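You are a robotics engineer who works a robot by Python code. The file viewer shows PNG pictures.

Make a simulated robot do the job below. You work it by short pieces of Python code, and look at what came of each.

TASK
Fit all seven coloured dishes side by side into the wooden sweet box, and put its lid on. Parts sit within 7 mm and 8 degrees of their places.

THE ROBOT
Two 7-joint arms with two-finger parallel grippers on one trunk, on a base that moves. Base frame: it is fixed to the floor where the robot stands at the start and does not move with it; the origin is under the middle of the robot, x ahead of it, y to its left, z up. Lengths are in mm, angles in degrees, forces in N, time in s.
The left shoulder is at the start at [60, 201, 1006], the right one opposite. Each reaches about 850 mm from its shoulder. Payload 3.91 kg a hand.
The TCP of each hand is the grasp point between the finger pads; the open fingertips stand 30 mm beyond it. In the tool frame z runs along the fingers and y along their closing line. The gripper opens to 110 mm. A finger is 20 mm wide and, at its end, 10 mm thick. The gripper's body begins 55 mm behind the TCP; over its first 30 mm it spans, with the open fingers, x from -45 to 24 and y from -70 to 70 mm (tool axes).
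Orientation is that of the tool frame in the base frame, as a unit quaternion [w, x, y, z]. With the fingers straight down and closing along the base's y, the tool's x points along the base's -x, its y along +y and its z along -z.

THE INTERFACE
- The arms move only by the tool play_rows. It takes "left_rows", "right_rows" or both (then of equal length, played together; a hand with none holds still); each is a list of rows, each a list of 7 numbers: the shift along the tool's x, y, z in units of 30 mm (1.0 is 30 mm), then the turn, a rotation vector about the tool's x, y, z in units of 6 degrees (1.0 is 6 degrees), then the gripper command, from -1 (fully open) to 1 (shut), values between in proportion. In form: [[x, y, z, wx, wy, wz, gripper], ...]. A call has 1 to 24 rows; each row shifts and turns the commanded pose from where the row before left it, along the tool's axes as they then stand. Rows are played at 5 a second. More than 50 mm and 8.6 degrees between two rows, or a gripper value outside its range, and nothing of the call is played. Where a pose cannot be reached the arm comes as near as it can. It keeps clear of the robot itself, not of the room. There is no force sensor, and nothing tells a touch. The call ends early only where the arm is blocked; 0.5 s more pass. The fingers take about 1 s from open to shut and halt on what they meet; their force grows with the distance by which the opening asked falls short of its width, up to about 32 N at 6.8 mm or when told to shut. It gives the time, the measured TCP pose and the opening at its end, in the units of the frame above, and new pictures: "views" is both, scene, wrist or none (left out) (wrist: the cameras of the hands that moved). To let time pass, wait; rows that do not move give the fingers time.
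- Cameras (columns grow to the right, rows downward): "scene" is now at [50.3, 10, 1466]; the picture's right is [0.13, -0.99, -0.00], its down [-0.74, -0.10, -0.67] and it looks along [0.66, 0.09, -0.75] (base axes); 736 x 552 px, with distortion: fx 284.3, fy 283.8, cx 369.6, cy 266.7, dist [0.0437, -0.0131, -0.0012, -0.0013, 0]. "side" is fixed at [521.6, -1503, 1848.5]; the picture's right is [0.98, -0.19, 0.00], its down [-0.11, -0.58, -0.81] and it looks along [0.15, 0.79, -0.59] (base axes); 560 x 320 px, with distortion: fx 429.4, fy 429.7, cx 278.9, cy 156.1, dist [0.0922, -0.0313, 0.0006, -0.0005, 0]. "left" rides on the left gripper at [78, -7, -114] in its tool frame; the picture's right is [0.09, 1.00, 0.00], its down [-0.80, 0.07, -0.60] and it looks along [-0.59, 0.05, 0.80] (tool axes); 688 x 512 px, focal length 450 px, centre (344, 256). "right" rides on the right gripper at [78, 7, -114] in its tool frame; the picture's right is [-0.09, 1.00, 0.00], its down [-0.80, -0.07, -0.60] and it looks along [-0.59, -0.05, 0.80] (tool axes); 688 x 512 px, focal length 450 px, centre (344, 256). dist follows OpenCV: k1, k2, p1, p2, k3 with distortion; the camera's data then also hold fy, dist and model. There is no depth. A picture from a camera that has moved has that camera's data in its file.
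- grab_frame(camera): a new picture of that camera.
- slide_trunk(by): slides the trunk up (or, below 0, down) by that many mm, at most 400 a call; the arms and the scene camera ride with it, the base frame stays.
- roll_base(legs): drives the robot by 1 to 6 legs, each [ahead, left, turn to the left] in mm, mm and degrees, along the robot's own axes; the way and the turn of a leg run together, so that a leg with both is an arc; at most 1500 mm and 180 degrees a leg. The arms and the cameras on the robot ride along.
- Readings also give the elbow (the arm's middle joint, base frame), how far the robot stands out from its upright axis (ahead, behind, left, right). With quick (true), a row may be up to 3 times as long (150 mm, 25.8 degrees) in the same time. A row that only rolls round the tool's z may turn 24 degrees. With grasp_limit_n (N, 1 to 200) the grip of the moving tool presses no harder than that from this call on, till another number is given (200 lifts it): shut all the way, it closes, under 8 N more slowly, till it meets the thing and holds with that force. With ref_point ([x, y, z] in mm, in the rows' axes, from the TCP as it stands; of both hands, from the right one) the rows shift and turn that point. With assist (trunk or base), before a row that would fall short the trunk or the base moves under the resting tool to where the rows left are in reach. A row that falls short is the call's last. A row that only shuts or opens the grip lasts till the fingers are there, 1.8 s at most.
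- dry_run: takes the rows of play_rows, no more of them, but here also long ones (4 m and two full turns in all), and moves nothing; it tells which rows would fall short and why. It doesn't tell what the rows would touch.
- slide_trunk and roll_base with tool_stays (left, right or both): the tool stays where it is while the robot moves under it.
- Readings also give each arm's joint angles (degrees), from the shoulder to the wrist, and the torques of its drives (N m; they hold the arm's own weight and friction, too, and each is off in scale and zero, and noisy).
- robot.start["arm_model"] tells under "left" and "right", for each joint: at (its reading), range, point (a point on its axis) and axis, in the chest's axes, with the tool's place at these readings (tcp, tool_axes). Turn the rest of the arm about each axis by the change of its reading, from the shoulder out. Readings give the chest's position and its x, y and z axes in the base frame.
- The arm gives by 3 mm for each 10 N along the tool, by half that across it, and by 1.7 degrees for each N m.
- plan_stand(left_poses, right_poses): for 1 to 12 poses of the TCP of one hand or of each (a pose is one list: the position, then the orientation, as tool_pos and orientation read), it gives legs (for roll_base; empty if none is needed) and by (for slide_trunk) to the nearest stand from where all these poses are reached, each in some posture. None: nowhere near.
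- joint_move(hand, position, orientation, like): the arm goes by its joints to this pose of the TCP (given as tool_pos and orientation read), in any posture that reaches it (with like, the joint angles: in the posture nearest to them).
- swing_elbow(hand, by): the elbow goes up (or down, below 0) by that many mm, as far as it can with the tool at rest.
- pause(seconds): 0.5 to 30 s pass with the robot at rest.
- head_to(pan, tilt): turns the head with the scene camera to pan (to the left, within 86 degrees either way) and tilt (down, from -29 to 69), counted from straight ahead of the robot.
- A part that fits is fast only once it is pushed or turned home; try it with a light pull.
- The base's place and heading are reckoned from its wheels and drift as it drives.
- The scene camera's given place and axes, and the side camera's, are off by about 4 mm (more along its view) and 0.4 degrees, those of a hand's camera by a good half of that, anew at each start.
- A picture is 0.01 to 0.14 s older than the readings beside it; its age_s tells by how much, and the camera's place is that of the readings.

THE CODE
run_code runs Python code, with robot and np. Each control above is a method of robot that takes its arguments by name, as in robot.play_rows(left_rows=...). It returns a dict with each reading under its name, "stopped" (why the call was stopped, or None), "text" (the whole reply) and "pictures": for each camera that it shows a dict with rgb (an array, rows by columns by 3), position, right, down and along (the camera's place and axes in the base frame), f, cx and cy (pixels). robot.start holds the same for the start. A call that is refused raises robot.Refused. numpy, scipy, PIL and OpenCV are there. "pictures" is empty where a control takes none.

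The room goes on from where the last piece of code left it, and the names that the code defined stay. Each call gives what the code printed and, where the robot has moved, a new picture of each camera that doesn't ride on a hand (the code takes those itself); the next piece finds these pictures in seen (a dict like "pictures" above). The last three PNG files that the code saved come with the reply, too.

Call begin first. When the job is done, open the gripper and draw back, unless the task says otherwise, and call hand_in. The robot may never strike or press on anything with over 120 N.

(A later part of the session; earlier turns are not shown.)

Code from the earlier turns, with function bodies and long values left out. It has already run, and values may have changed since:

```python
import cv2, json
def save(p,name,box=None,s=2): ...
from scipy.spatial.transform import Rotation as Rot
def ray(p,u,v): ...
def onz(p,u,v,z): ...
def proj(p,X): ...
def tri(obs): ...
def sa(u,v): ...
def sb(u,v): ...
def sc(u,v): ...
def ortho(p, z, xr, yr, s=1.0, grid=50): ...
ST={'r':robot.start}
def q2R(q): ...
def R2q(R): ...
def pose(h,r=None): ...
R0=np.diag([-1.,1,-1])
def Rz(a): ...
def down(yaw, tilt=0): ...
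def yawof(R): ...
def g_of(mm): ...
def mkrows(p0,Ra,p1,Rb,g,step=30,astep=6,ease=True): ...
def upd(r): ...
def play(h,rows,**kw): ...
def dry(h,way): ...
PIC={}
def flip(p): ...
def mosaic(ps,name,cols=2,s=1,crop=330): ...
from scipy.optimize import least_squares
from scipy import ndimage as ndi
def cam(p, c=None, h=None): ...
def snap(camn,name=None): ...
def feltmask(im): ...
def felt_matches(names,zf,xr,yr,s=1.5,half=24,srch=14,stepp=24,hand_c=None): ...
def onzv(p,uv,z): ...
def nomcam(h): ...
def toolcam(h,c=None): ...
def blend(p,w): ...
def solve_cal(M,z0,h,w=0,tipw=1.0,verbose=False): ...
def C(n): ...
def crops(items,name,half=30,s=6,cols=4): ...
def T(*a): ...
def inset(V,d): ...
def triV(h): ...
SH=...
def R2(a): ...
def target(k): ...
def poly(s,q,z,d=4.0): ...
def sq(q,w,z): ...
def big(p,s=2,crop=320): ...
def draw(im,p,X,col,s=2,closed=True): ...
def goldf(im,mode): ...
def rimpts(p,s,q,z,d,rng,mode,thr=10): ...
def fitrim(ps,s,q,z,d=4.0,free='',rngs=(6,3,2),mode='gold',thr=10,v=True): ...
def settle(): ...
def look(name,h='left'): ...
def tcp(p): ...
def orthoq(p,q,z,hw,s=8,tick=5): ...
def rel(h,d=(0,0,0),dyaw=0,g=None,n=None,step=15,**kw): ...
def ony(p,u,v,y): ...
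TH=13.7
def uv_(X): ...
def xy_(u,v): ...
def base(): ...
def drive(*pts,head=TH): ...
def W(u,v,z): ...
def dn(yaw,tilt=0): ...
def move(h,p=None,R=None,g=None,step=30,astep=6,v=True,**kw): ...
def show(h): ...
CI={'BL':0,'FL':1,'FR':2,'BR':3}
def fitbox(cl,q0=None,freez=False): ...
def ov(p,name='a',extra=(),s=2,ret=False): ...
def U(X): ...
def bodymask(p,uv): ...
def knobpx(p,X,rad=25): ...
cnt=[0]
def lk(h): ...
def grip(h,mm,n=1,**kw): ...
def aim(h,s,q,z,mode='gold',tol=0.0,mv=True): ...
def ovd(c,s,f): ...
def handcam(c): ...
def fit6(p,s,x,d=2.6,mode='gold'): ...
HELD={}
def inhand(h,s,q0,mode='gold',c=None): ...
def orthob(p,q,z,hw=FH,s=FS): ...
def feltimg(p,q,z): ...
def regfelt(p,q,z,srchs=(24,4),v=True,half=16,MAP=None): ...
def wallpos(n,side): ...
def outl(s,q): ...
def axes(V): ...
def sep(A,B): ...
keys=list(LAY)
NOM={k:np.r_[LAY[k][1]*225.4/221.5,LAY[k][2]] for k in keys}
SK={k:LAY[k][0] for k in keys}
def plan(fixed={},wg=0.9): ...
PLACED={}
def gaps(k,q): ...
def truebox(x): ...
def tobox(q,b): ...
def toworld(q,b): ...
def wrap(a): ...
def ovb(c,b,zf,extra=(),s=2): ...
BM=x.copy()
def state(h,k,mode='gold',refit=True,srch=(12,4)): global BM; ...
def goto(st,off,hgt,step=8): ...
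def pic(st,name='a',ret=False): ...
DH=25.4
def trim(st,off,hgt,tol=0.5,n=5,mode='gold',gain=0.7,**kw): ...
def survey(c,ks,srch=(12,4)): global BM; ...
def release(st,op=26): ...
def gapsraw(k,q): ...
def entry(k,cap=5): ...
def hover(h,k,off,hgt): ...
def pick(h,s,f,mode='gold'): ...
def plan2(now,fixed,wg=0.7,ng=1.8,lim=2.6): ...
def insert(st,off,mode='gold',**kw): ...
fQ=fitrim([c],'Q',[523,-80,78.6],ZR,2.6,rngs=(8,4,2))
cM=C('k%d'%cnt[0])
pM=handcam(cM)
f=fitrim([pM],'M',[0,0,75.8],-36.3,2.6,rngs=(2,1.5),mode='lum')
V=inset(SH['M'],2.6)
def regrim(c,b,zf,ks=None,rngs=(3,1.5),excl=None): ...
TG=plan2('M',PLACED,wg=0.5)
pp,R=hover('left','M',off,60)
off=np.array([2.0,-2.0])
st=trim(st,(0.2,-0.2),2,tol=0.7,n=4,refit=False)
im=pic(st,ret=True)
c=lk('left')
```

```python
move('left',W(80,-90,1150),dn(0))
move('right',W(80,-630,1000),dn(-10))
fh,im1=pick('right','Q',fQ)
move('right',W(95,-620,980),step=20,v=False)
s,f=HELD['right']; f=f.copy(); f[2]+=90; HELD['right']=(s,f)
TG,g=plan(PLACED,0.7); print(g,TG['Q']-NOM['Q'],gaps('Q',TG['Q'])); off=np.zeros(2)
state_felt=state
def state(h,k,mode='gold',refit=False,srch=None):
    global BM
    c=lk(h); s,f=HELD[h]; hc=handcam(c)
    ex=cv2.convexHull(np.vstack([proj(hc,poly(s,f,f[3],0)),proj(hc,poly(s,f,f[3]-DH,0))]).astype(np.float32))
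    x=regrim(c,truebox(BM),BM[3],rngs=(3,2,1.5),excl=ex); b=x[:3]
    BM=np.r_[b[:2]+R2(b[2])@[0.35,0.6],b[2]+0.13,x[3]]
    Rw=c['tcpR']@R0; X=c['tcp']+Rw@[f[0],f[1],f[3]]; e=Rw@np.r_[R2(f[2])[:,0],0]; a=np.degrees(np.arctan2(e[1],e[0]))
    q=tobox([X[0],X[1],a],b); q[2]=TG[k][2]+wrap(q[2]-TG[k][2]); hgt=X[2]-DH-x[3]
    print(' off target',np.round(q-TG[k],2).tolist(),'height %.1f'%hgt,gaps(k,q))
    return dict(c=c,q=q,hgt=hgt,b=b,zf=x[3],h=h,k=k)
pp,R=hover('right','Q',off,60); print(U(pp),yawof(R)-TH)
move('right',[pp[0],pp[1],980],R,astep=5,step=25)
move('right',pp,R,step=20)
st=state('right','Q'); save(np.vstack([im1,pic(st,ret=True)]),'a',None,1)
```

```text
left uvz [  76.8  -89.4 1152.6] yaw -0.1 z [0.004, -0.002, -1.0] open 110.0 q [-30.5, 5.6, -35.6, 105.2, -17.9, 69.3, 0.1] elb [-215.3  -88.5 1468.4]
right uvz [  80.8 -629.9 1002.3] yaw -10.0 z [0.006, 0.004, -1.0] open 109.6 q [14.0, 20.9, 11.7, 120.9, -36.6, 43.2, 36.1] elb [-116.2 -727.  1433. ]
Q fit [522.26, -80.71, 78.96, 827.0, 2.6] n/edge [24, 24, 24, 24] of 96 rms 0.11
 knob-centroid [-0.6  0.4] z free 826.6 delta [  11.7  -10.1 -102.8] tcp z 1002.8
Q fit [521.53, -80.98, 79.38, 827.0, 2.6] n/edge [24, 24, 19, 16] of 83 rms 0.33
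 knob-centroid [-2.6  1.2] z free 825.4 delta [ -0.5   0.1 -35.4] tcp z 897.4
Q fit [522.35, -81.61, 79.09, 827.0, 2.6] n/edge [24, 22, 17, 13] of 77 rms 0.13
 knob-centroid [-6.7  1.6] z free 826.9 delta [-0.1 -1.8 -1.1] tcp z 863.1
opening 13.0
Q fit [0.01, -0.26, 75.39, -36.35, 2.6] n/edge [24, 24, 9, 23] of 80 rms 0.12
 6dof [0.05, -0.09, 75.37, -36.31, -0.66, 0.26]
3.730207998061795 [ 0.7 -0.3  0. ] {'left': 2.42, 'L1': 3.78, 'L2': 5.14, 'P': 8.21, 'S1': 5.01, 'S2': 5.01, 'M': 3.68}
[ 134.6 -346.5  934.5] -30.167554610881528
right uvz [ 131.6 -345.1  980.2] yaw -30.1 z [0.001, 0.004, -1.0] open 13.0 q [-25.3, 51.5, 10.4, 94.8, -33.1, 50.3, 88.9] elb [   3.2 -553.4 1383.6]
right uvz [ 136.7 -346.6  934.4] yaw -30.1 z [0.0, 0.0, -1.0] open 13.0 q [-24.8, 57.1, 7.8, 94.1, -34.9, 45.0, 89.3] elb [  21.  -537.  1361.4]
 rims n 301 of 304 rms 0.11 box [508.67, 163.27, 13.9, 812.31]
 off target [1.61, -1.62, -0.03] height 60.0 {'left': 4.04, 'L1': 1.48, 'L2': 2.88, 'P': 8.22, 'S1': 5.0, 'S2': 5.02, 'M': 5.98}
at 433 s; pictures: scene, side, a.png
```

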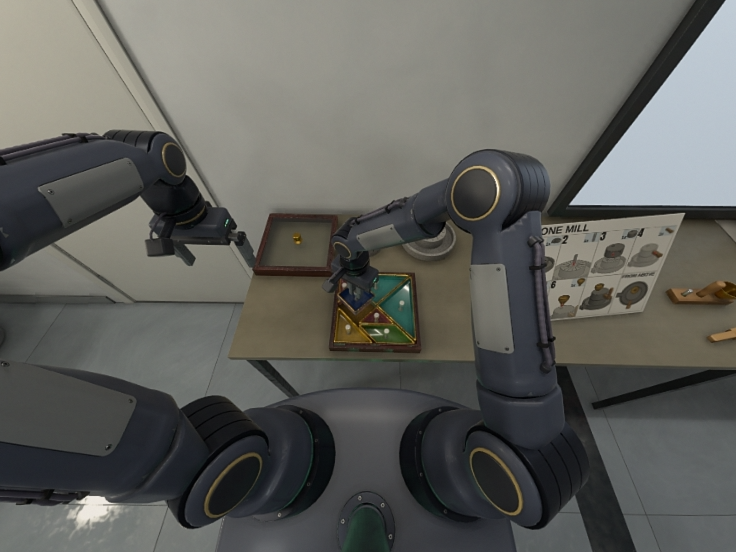

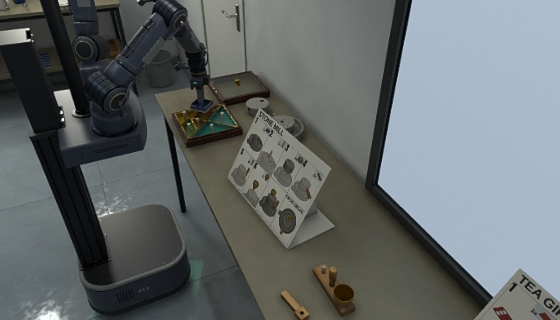

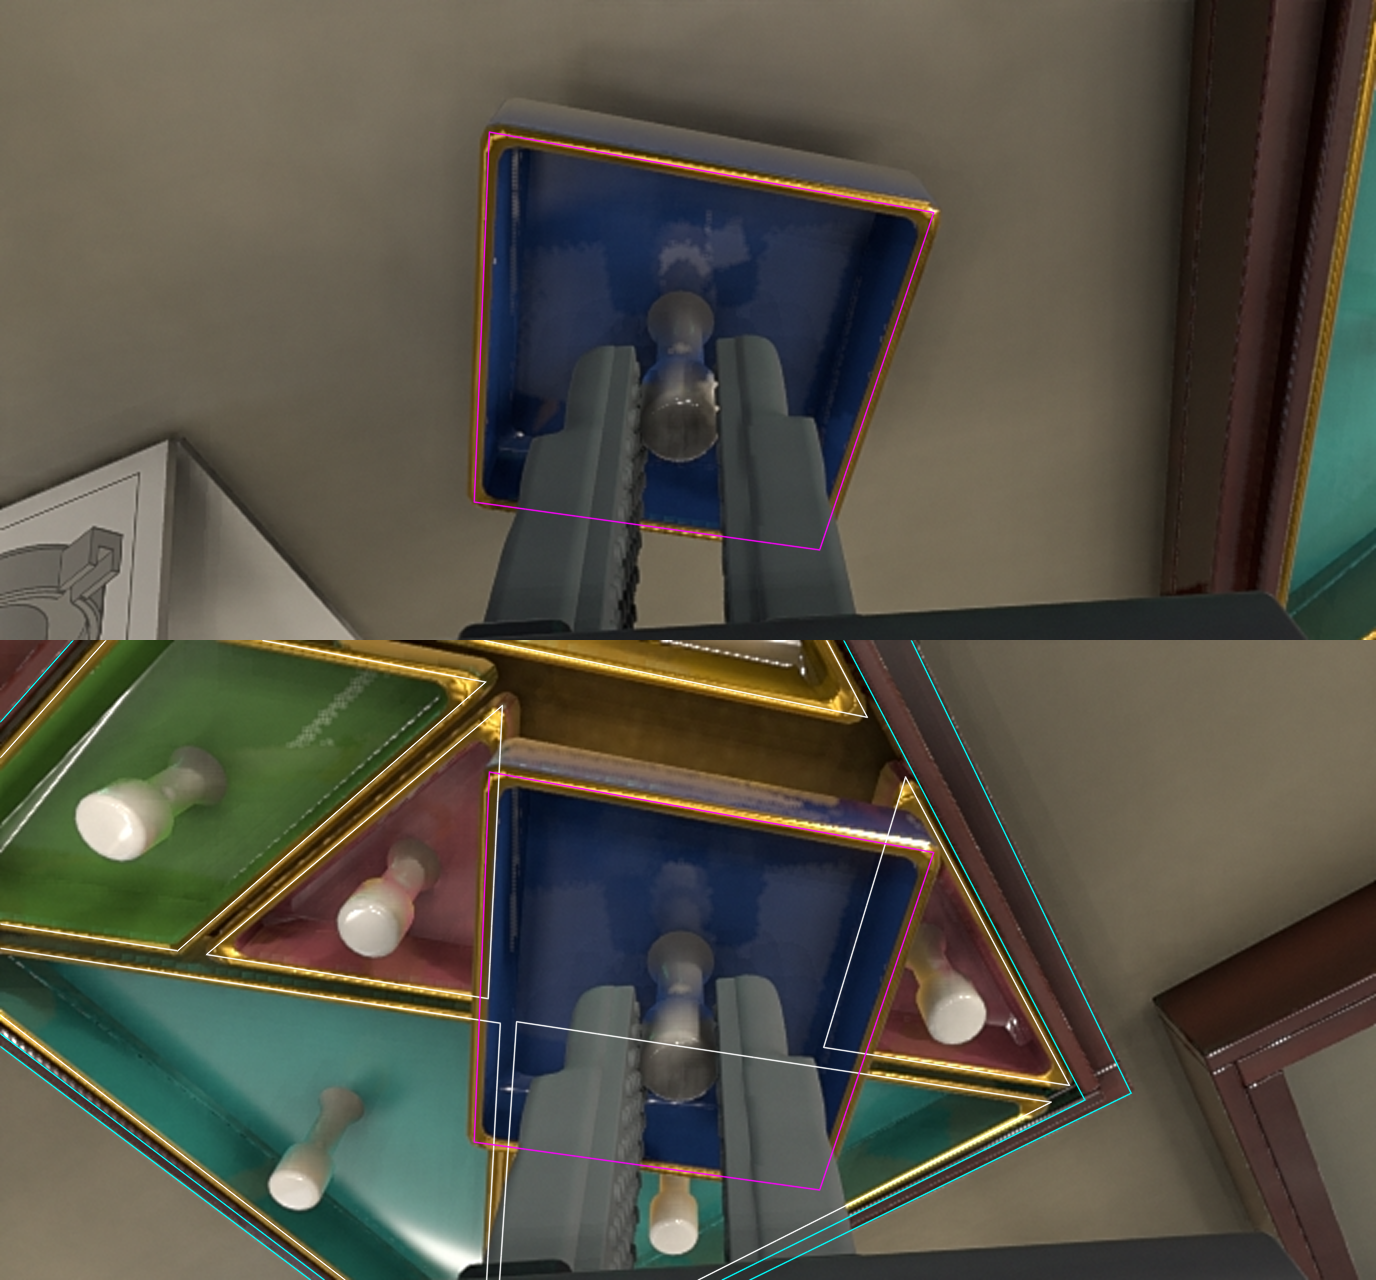

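```python
off=np.array([0,-0.4])
goto(st,off,34,10); st=state('right','Q'); st=trim(st,off,33,tol=0.9,n=3)
assert min(gaps('Q',st['q']).values())>1.6
st=insert(st,off); im=pic(st,ret=True)
assert np.abs(st['q']-TG['Q']).max()<1.6
release(st)
move('right',W(125,-402,1100),dn(0,-20),g=-1); c=lk('right')
x=regrim(c,truebox(BM),BM[3]); b=x[:3]
for k in keys:
    md='lum' if k=='M' else 'gold'
    f=fitrim([c],SK[k],toworld(PLACED[k],b),x[3]+DH,2.6,rngs=(2,1.5),mode=md,v=False); PLACED[k]=tobox(f,b); print(k,'from nominal',PLACED[k]-NOM[k],gaps(k,PLACED[k]))
save(np.vstack([im,big(c)]),'a',None,1); cAll=c
```

```text
rims n 279 of 280 rms 0.12 box [508.66, 163.38, 13.96, 812.38]
 off target [-0.41, -1.34, -0.03] height 35.3 {'left': 3.76, 'L1': 3.1, 'L2': 4.5, 'P': 6.99, 'S1': 6.23, 'S2': 3.79, 'M': 4.36}
 rims n 271 of 272 rms 0.13 box [508.11, 163.34, 13.95, 811.51]
 off target [-0.49, -0.57, -0.04] height 33.4 {'left': 2.99, 'L1': 3.7, 'L2': 5.11, 'P': 7.48, 'S1': 5.73, 'S2': 4.29, 'M': 3.76}
 rims n 253 of 255 rms 0.13 box [508.75, 163.59, 13.97, 812.09]
 off target [-0.25, -0.91, 0.01] height 21.3 {'left': 3.33, 'L1': 3.31, 'L2': 4.67, 'P': 7.38, 'S1': 5.84, 'S2': 4.18, 'M': 4.15}
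 rims n 248 of 253 rms 0.17 box [507.98, 163.27, 13.93, 812.24]
 off target [-0.99, 0.32, 0.05] height 4.0 {'left': 2.09, 'L1': 4.75, 'L2': 6.04, 'P': 7.7, 'S1': 5.5, 'S2': 4.5, 'M': 2.72}
 rims n 248 of 254 rms 0.13 box [508.37, 163.34, 14.02, 812.47]
 off target [-0.05, 0.89, -0.06] height 1.4 {'left': 1.53, 'L1': 4.4, 'L2': 5.85, 'P': 8.84, 'S1': 4.38, 'S2': 5.64, 'M': 3.05}
 rims n 249 of 252 rms 0.17 box [508.27, 163.82, 14.0, 812.0]
 off target [-0.15, -0.41, -0.07] height 2.7 {'left': 2.83, 'L1': 3.55, 'L2': 5.0, 'P': 7.86, 'S1': 5.36, 'S2': 4.66, 'M': 3.91}
right uvz [ 125.9 -403.4 1097. ] yaw 0.3 z [-0.331, -0.084, -0.94] open 109.8 q [-10.3, 45.0, 26.5, 82.1, -22.4, 85.8, 46.3] elb [   2.3 -630.2 1387.3]
 rims n 677 of 696 rms 0.10 box [508.97, 164.11, 14.05, 812.88]
L1 from nominal [ 1.1 -0.9  0.2] {'back': 0.01, 'left': 5.87, 'right': 4.4, 'L2': 1.47, 'S1': 3.2, 'S2': 4.92, 'Q': 3.44}
L2 from nominal [ 3.2 -0.8  0.1] {'back': 1.92, 'front': 8.35, 'right': 0.57, 'L1': 1.48, 'P': 3.82, 'S2': 3.96, 'Q': 4.99}
M from nominal [-0.6  0.1 -0.1] {'front': 0.75, 'left': 1.31, 'P': 5.02, 'S1': 11.99, 'S2': 8.46, 'Q': 4.19}
Q from nominal [ 0.8 -0.7  0. ] {'left': 2.8, 'L1': 3.29, 'L2': 4.71, 'P': 8.05, 'S1': 5.17, 'S2': 4.85, 'M': 4.34}
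S1 from nominal [2.1 1.2 0.2] {'back': 2.7, 'left': 0.03, 'L1': 3.44, 'M': 11.81, 'Q': 4.99}
S2 from nominal [-0.2 -2.8 -0.1] {'L1': 5.16, 'L2': 3.85, 'P': 1.98, 'M': 8.56, 'Q': 5.08}
P from nominal [ 0.4 -2.4  0.1] {'front': 1.73, 'right': 2.5, 'L2': 3.9, 'S2': 2.03, 'M': 5.23, 'Q': 8.04}
at 447 s; pictures: scene, side, a.png
```

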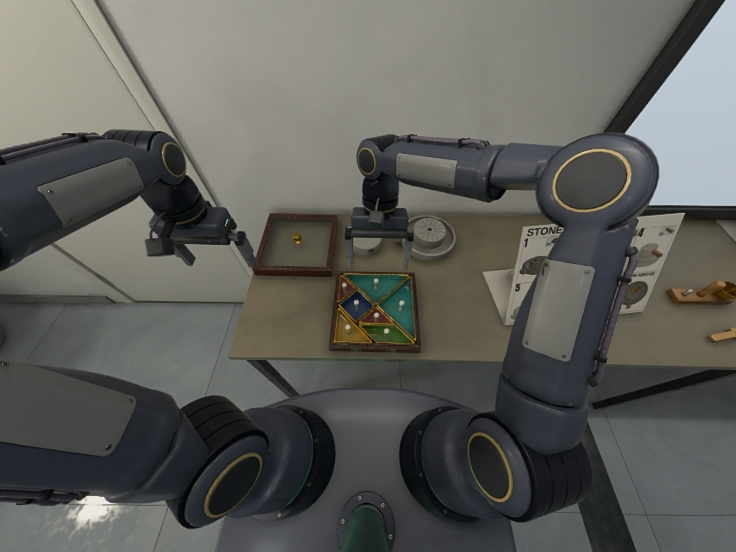

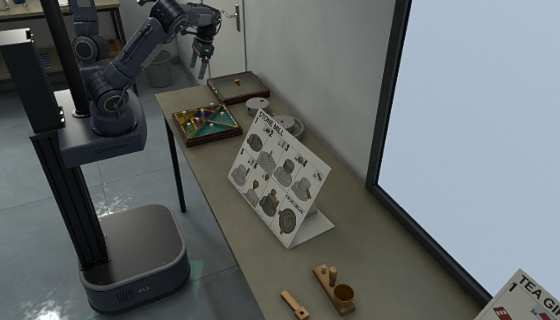

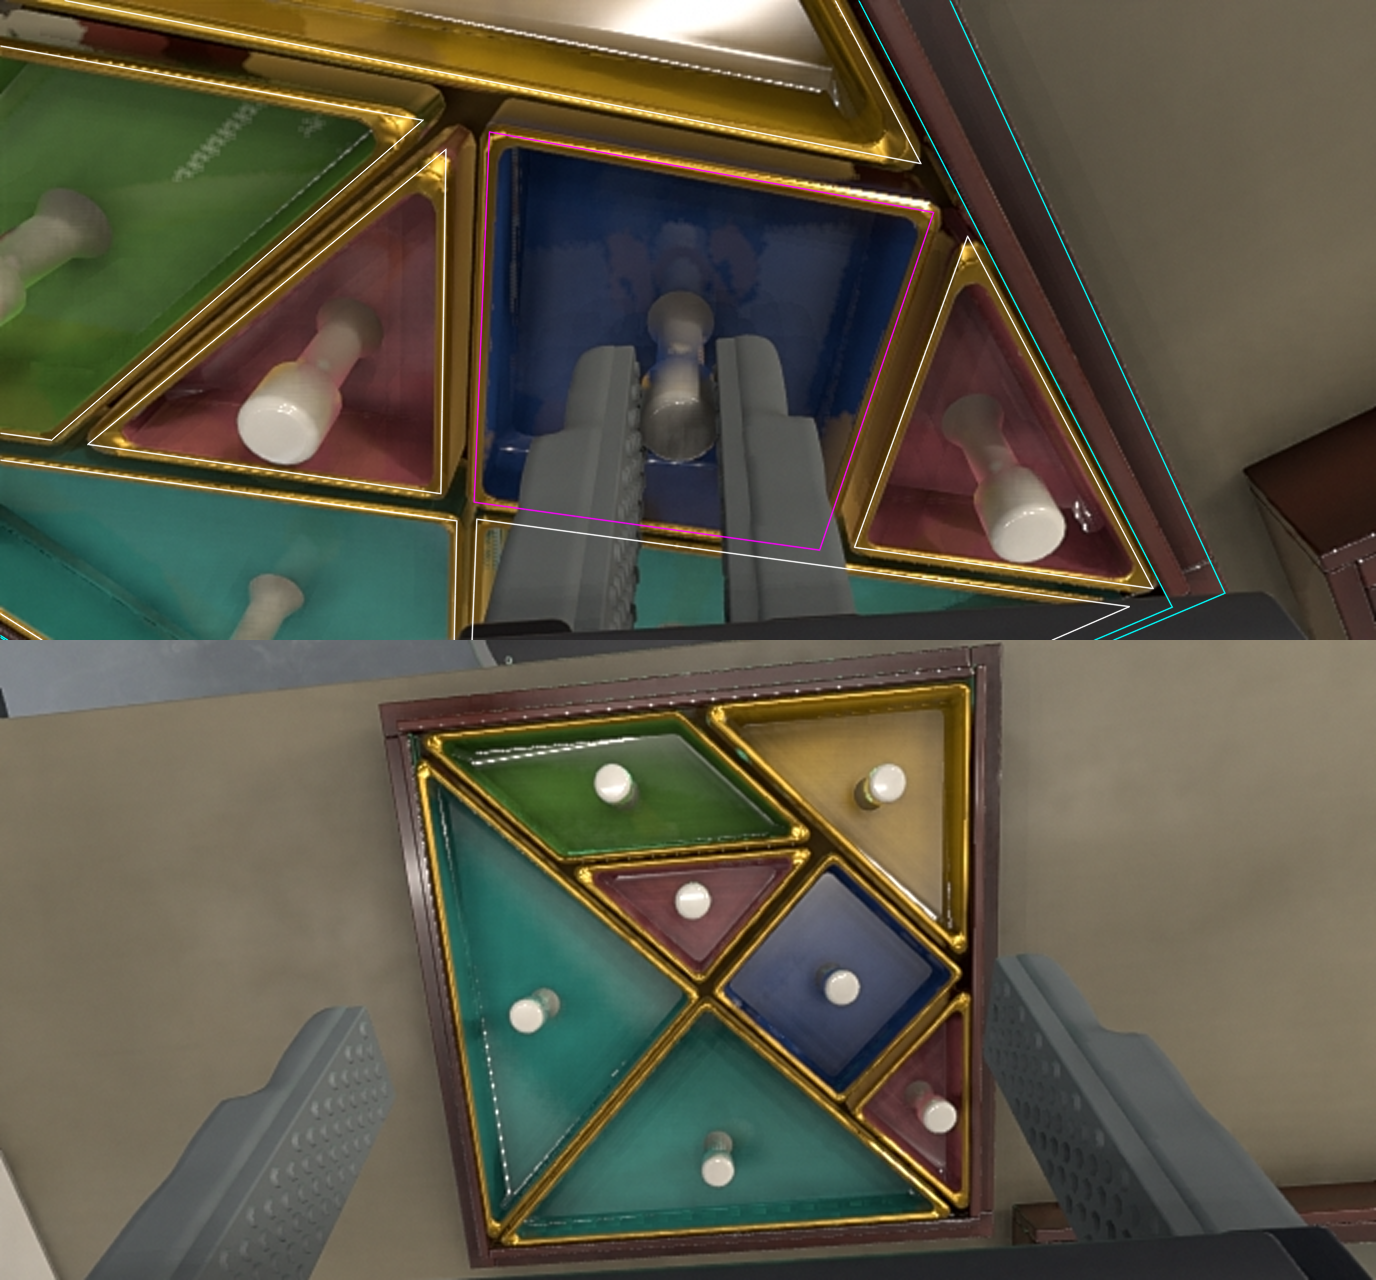

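```python
move('right',W(60,-650,1160),dn(0))
r=drive((-235,-385))
move('left',W(130,-402,1060),dn(0,-15)); c=lk('left')
x=regrim(c,truebox(BM),BM[3],rngs=(8,4,2,1.5)); b=x[:3]; BM=np.r_[b[:2]+R2(b[2])@[0.35,0.6],b[2]+0.13,x[3]]; im0=ovb(c,b,x[3])
move('left',W(310,-143,1100),dn(0,-14)); look('l1')
move('left',W(310,-143,1020),dn(0,0)); look('l2')
move('left',W(370,-143,1050),dn(70,-10)); look('l3')
move('left',W(370,-143,1050),dn(-70,-10)); look('l4')
mosaic([PIC[n] for n in('l1','l2','l3','l4')],'a'); save(im0,'b',None,1)
```

```text
right uvz [  58.4 -648.2 1160. ] yaw 0.2 z [-0.008, 0.003, -1.0] open 109.8 q [15.8, 0.0, 19.0, 110.7, -20.9, 71.9, 11.2] elb [-232.  -710.5 1466.8]
stopped None base [145.8  95.   13.6] uv [-233.5 -382.6] out [427.0, 287.0, 365.0, 382.0]
left uvz [ 131.5 -398.9 1062.2] yaw 0.2 z [-0.249, -0.058, -0.967] open 110.0 q [-47.2, 41.3, -18.0, 96.6, 3.3, 66.8, 32.1] elb [ -20.8 -249.2 1442.3]
 rims n 615 of 620 rms 0.10 box [507.45, 163.72, 13.94, 813.61]
left uvz [ 309.  -146.  1095.9] yaw -0.3 z [-0.237, -0.058, -0.97] open 110.0 q [-13.9, 45.3, -23.5, 63.5, -4.1, 86.6, -2.0] elb [  59.2 -150.7 1391.5]
left uvz [ 312.2 -143.5 1019.7] yaw 0.1 z [0.0, 0.0, -1.0] open 110.0 q [-14.8, 43.0, -25.2, 81.9, -3.6, 56.5, -1.9] elb [  52.3 -150.6 1399.4]
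left uvz [ 368.2 -142.9 1051.5] yaw 70.3 z [-0.022, -0.178, -0.984] open 110.0 q [-12.4, 52.9, -34.3, 58.5, 16.4, 76.2, 56.5] elb [  89.9 -166.  1357. ]
left uvz [ 371.2 -143.5 1050. ] yaw -70.3 z [-0.091, 0.151, -0.984] open 110.0 q [-10.5, 51.8, -14.9, 60.0, -18.6, 73.7, -63.0] elb [  86.9 -152.  1358.5]
at 473 s; pictures: scene, side, a.png, b.png
```

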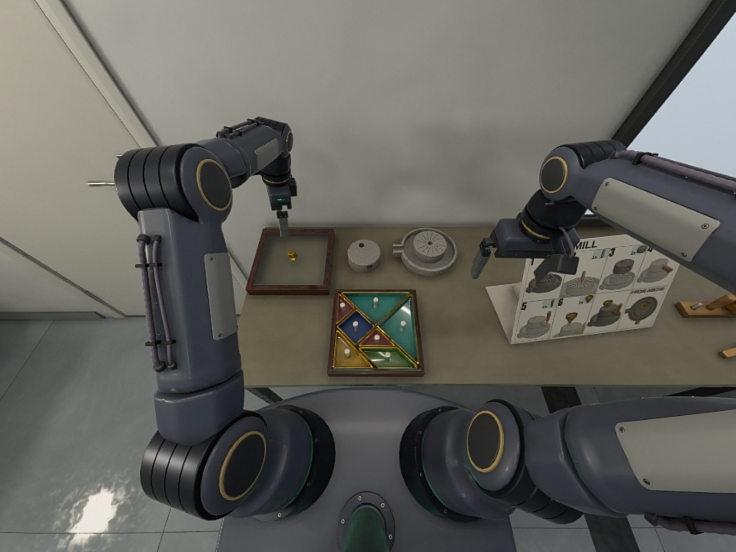

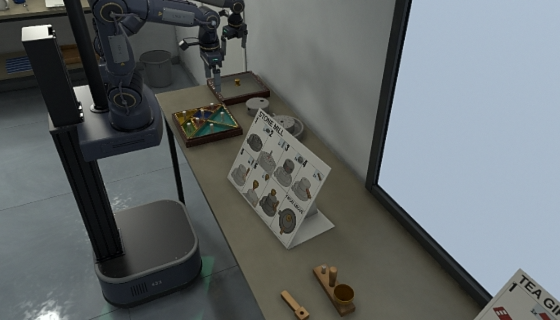

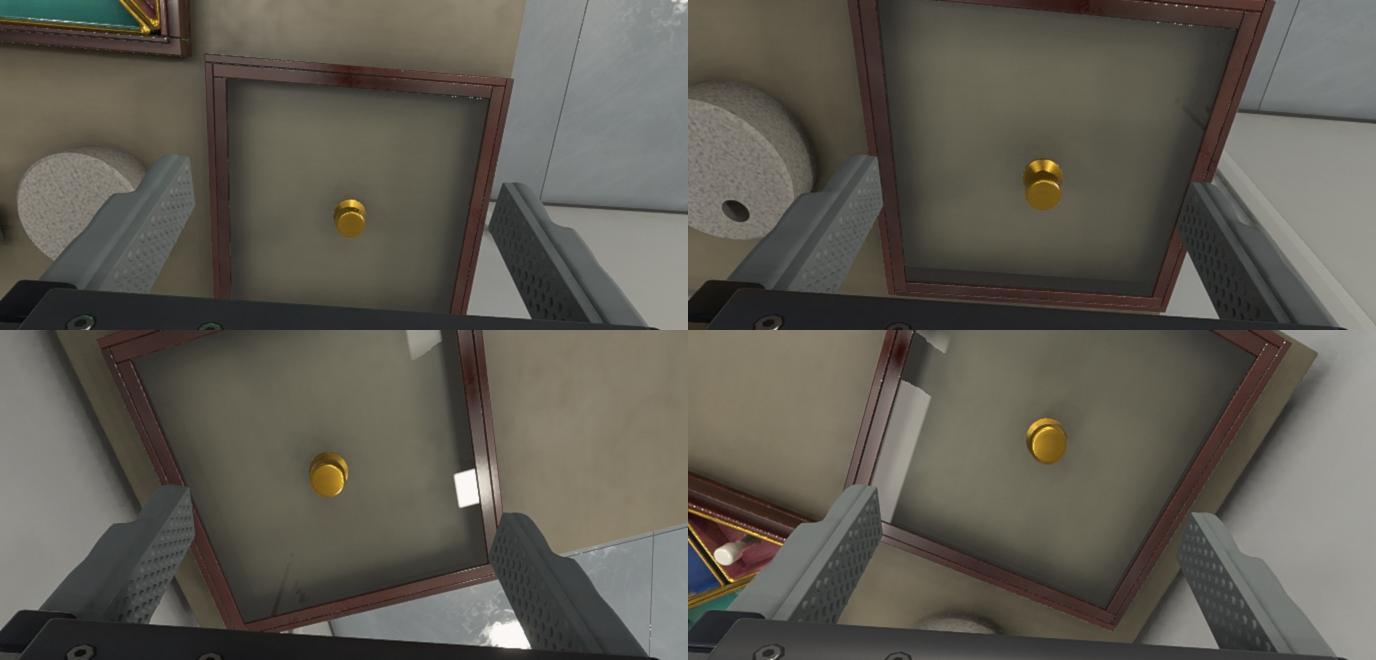

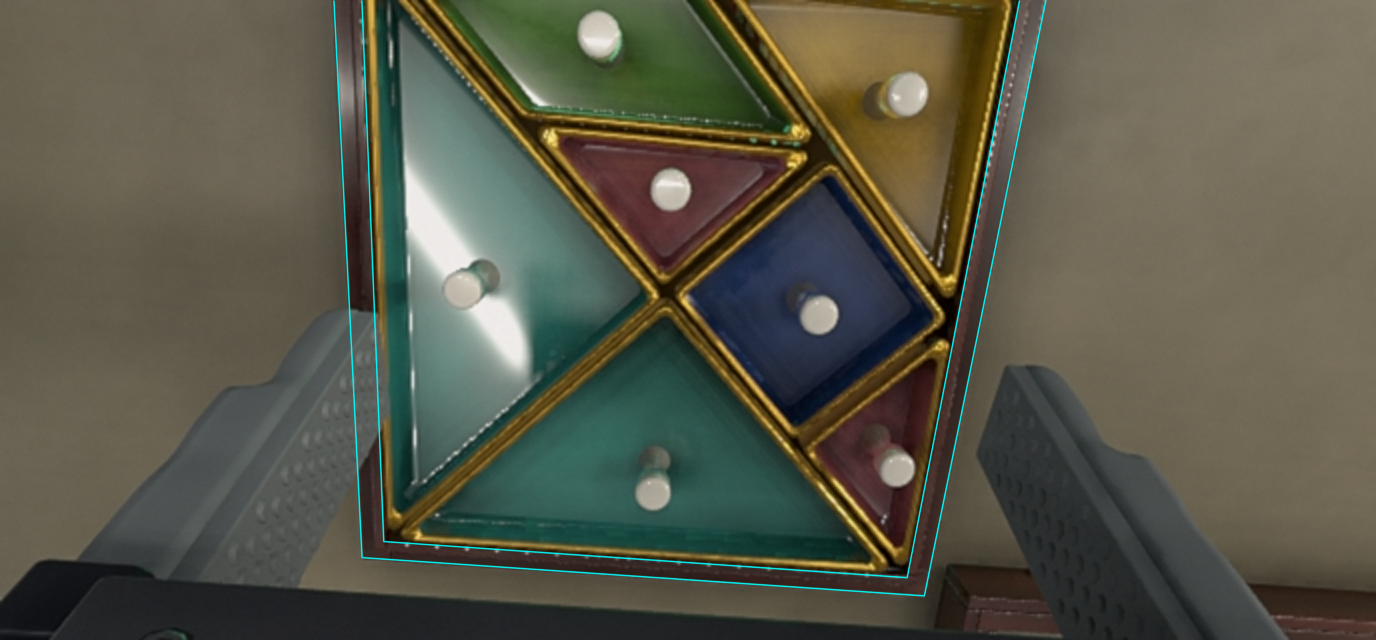

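```python
crops([('l1',215,68),('l1',502,88),('l2',210,285),('l2',470,297),('l3',115,22),('l3',243,290),('l4',590,18),('l4',422,287),('l1',350,218),('l2',355,185),('l3',328,144),('l4',359,111)],'a')
```

```text
at 473 s; pictures: a.png
```

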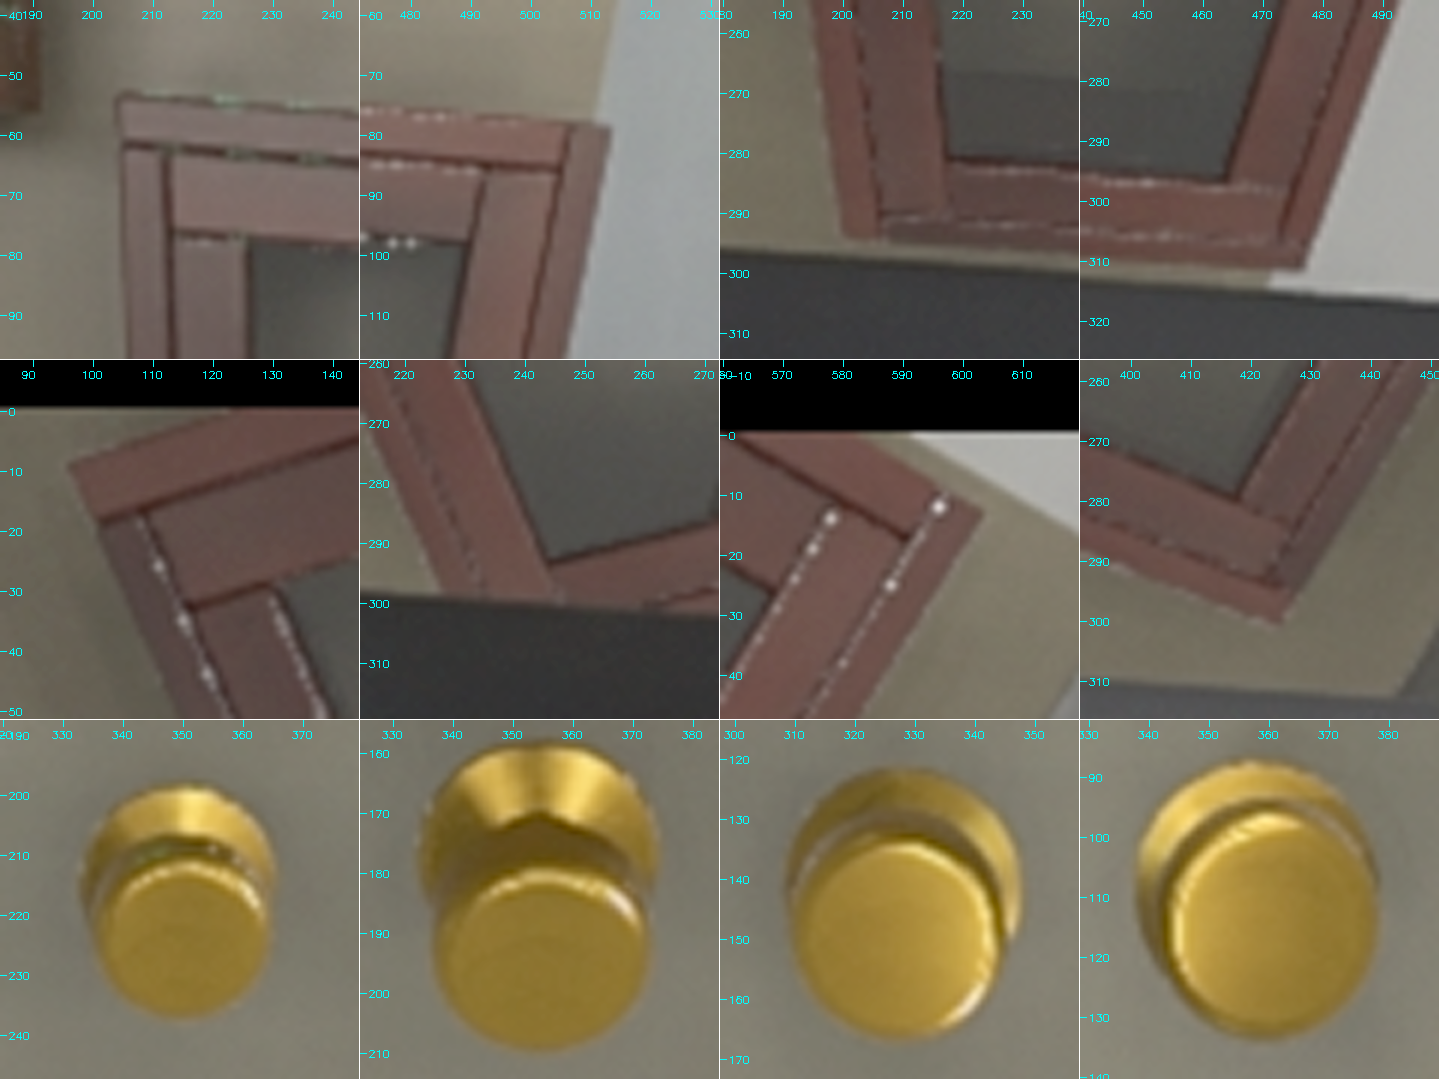

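```python
lo=[('l1','FR',203.8,52.8),('l1','FL',513.5,78.5),('l2','BR',200,294),('l2','BL',477,311.3),('l3','BR',95.7,9),('l4','BL',603.5,13),('l4','BR',425,300.7)]
li=[('l1','FR',225.8,77.3),('l1','FL',490,98),('l2','BR',217,280.5),('l2','BL',464,296.3),('l3','BR',130.5,29),('l3','BL',244,293),('l4','BL',568.5,26),('l4','BR',418,279.3)]
def f(x): return np.concatenate([proj(C(n),sq(x,x[4],x[3])[CI[k]])[0]-[u,v] for n,k,u,v in lo]+[proj(C(n),sq(x,x[5],x[3])[CI[k]])[0]-[u,v] for n,k,u,v in li])
r=least_squares(f,np.r_[xy_(375,-143),13.7,835,250,215]); LID=r.x; print(np.round(LID,2).tolist(),uv_(LID),r.fun)
kt=T(('l1',350,224.3),('l2',354.8,194.8),('l3',327.2,150.3),('l4',360.7,114))
kb=T(('l1',349.3,214.5),('l2',354.3,177),('l3',328,142),('l4',358,108))
print('dia',np.linalg.norm(onz(C('l2'),336.5,192,kt[2]-2)-onz(C('l2'),373,192,kt[2]-2)))
```

```text
[683.2, 485.83, 14.14, 832.51, 252.28, 218.81] [ 381.2 -130.2] [-0.1  0.3 -0.3 -0.1  0.8 -0.2  0.7  0.1  1.1 -0.9  0.6 -0.2  0.5  0.2 -0.4  0.  -0.7  0.2  1.1  0.1  0.3  0.3  0.6 -1.2  0.5 -0.4  0.8  0.5  0.1  0.4]
[683.3 486.2 859.8] [[0.1, 0.1], [1.3, -0.1], [0.6, -0.8], [0.6, 1.1]]
[682.9 486.1 832.9] [[-0.1, 0.3], [1.1, -0.3], [0.9, -0.7], [0.8, 0.9]]
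dia 25.418293308762088
at 473 s; pictures: none, as the robot has not moved
```

```python
def lidlines(q,zt): return [(sq(q,252.3,zt),(255,0,255)),(sq(q,218.8,zt),(255,0,255))]
def circ(c,r,z): a=np.linspace(0,2*np.pi,24,endpoint=False); return np.c_[c[0]+r*np.cos(a),c[1]+r*np.sin(a),np.full(24,z)]
def ovl(c,q,zt):
    im=big(c)
    for X,col in lidlines(q,zt)+[(circ(q,12,zt+27.3),(0,255,255))]: draw(im,c,X,col)
    return im
move('left',W(375,-135,1020),down(14.1),astep=5,v=False)
grip('left',44)
move('left',[LID[0],LID[1],915],down(14.1),step=20); c1=lk('left'); print(c1['tcp'])
rel('left',np.r_[LID[:2],869.5]-c1['tcp'],step=10); c2=lk('left'); print(c2['tcp'],yawof(c2['tcpR']))
save(np.vstack([ovl(c1,LID,LID[3]),ovl(c2,LID,LID[3])]),'a',None,1)
```

```text
left uvz [ 379.4 -128.8  914. ] yaw 0.1 z [0.0, -0.004, -1.0] open 44.2 q [-5.6, 62.4, -23.8, 63.4, 1.5, 54.3, -6.2] elb [ 125.5 -155.6 1302.5]
[680.4 486.7 914.2]
[682.6 485.5 870.4] 13.81941799732728
at 482 s; pictures: scene, side, a.png
```

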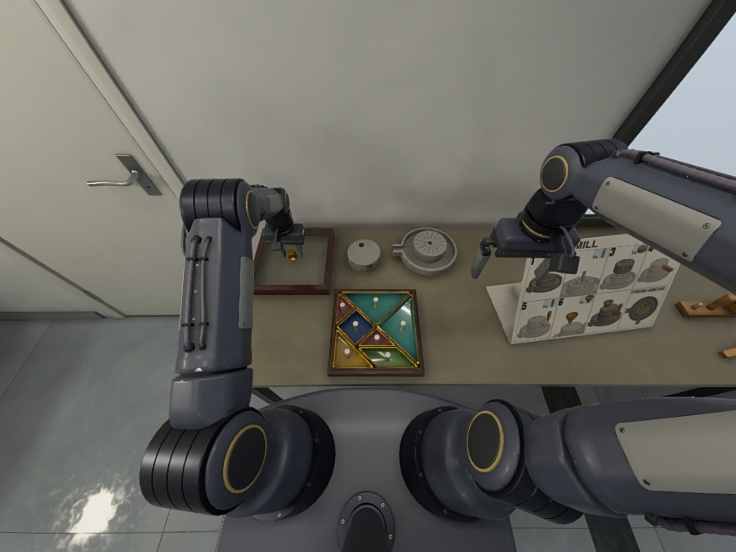

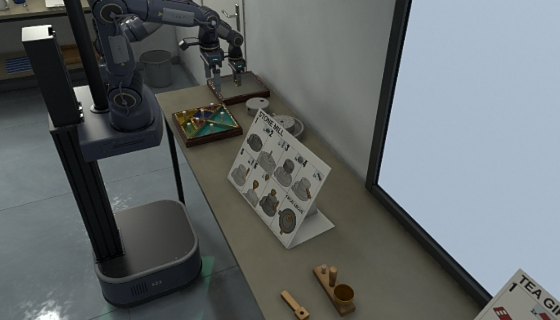

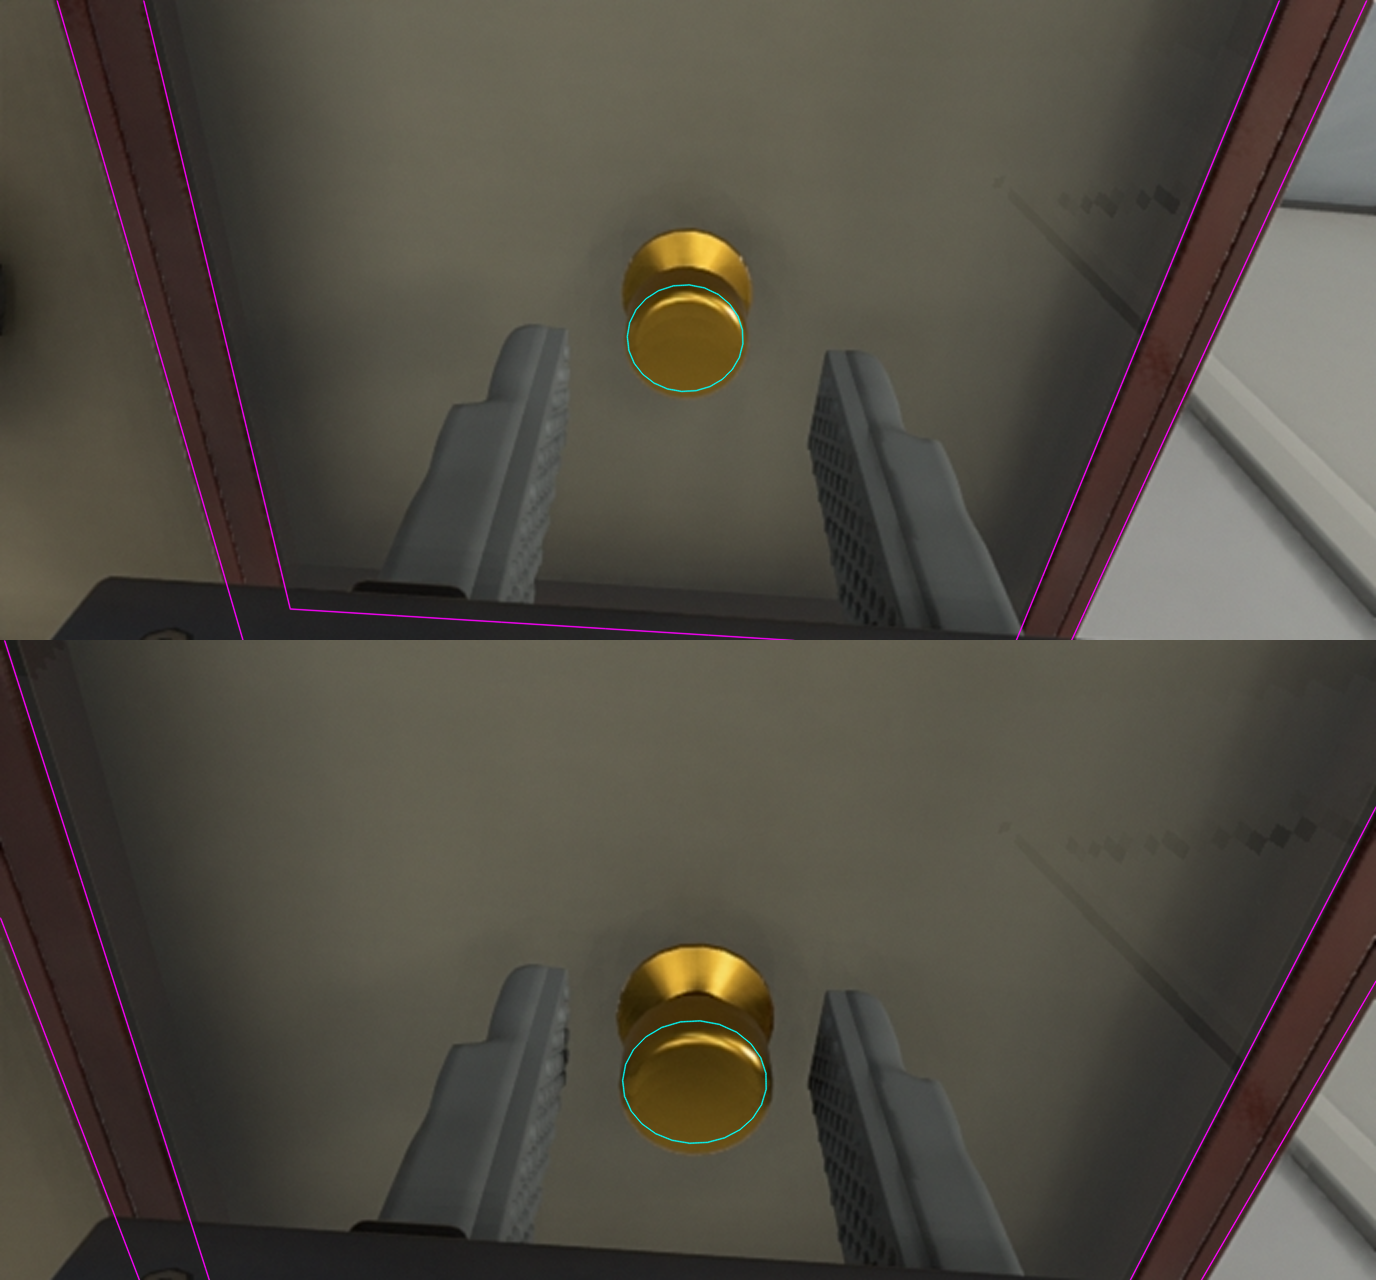

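```python
def fitknob(cs,x0,free_z=True):
    # silhouette of brass: back half of the top disc, front half of the base flange
    D_=[]
    for c in cs:
        im=c['rgb'].astype(np.float32); F=ndi.gaussian_filter(im[...,0]-im[...,2],0.6); E=[]
        for part,z,r,angs in((0,x0[2],12.7,np.arange(-60,61,10)),(1,x0[3],15,np.arange(125,236,10))):
            for a in angs:
                t=np.arange(r-5,r+5,0.1); d=R2(a+yawof(c['tcpR']))[:,0] if 'tcpR' in c else None
                uv=proj(c,np.c_[x0[:2]+np.outer(t,d),np.full(len(t),z)]); pr=ndi.map_coordinates(F,[uv[:,1],uv[:,0]],order=1)
                idx=np.where(pr>pr[-5:].mean()+25)[0]
                if len(idx) and idx[-1]<len(t)-6: E.append((part,*uv[idx[-1]]))
        D_.append((c,np.array(E)))
    return D_
cs=[]
for n in('l1','l2','l3','l4'): c=C(n); c['tcp'],c['tcpR']=tcp(PIC[n]); cs.append(c)
D_=fitknob(cs+[c1,c2],np.r_[LID[:2],859,832.5])
def f(x): return np.concatenate([np.linalg.norm(onzv(c,E[E[:,0]==k,1:],x[2+k])[:,:2]-x[:2],axis=1)-x[4+k] for c,E in D_ for k in(0,1)]+[[(x[3]-832.5)*2]])
r=least_squares(f,np.r_[LID[:2],859,832.5,12.7,15],loss='soft_l1',f_scale=0.3); KN=r.x; print(np.round(KN,2).tolist(),r.fun.std())
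for c,E in D_:
    g=lambda y:np.concatenate([np.linalg.norm(onzv(c,E[E[:,0]==k,1:],KN[2+k]+y[2])[:,:2]-y[:2],axis=1)-KN[4+k] for k in(0,1)]+[[y[2]*1.0]])
    r=least_squares(g,np.r_[KN[:2],0]); print(r.x,'rel tcp',R2(-14)@(r.x[:2]-c['tcp'][:2]))
```

```text
[682.67, 485.93, 862.93, 832.83, 12.25, 14.53] 0.6771668155278762
[681.8 485.8   0.3] rel tcp [70.7 14.6]
[682.4 485.   -0.3] rel tcp [69.3 12.5]
[683.3 486.    0.1] rel tcp [12.8 12.8]
[681.9 486.    0.4] rel tcp [ 9.2 13.1]
[683.3 486.2  -0.4] rel tcp [ 2.6 -1.2]
[684.2 486.4  -1.2] rel tcp [1.7 0.5]
at 482 s; pictures: none, as the robot has not moved
```

```python
rel('left',np.r_[R2(14)@[1.2,0.2],-1]); print('opening',grip('left',0),grip('left',0)); c3=lk('left'); print(c3['tcp'],ST['r']['left_joint torques'])
rel('left',[0,0,20],step=4); c4=lk('left'); print(c4['tcp'],ST['r']['left_joint torques'],ST['r']['left_opening'],np.round(c4['tcpR'][:,2],4).tolist())
def lidedges(p,x):
    F=p['rgb'].astype(np.float32); F=F[...,0]-0.5*(F[...,1]+F[...,2]); O=[]
    Rl=Rot.from_rotvec(np.radians([x[4],x[5],0])).as_matrix()@Rz(x[2])
    for w,sg in((109.4,1),(126.15,-1)):
        for sy in(-1,1):
            for a in np.arange(-90,90,2.):
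                t=np.arange(-4,4.01,0.1); X=np.c_[np.full(len(t),a),sy*(w+t),0*t]@Rl.T+[x[0],x[1],x[3]]; uv=proj(p,X)
                if uv.min()<1 or uv[:,0].max()>686 or not bodymask(p,uv).all(): continue
                g=sg*ndi.gaussian_filter1d(ndi.map_coordinates(F,[uv[:,1],uv[:,0]],order=1),4,order=1); j=g.argmax()
                if 3<j<len(t)-4: O.append((sy*w,*uv[j]))
    return np.array(O)
def fitlid(c,x):
    p=handcam(c); x=np.array(x,float)
    for it in range(2):
        O=lidedges(p,x); E=fitknob([dict(p,tcpR=R0)],np.r_[x[:2],x[3]+30,x[3]])[0][1]; E=E[E[:,0]==0]; E=E[np.abs(E[:,1]-np.median(E[:,1]))<22]
        def f(y):
            Rl=Rot.from_rotvec(np.radians([y[4],y[5],0])).as_matrix()@Rz(y[2]); o=np.array([y[0],y[1],y[3]]); q=dict(p); q['position']=Rl.T@(p['position']-o)
            for k in('right','down','along'): q[k]=Rl.T@p[k]
            return np.r_[onzv(q,O[:,1:],0)[:,1]-O[:,0],3*(np.linalg.norm(onzv(q,E[:,1:],30.2)[:,:2],axis=1)-12.25)]
        r=least_squares(f,x,loss='cauchy',f_scale=0.4); x=r.x
    print(' lid in hand',np.round(x,2).tolist(),'n',len(O),len(E),'rms %.2f'%np.sqrt(np.median(r.fun**2))); return x
x2=fitlid(c2,[1,0,0.3,-38,0,0]); x3=fitlid(c3,[0,0,0.3,-37,0,0]); x4=fitlid(c4,x3)
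save(np.vstack([ovl(handcam(c3),x3,x3[3]),ovl(handcam(c4),x4,x4[3])]),'a',None,1)
```

```text
opening 25.2 25.2
[683.4 485.7 868.7] [-5.32, -19.61, 0.72, -3.79, 0.04, 0.18, -0.04]
[683.6 487.1 887.4] [-5.49, -21.12, 0.51, -4.62, -0.01, 0.06, -0.01] 25.2 [-0.0062, 0.0034, -1.0]
 lid in hand [0.14, 0.47, 0.14, -37.09, 0.33, -0.51] n 163 7 rms 0.30
 lid in hand [-1.43, -0.28, 0.16, -35.16, -0.02, -0.67] n 151 7 rms 0.28
 lid in hand [-1.41, -0.34, 0.19, -35.21, 0.01, -0.77] n 151 7 rms 0.29
at 486 s; pictures: scene, side, a.png
```

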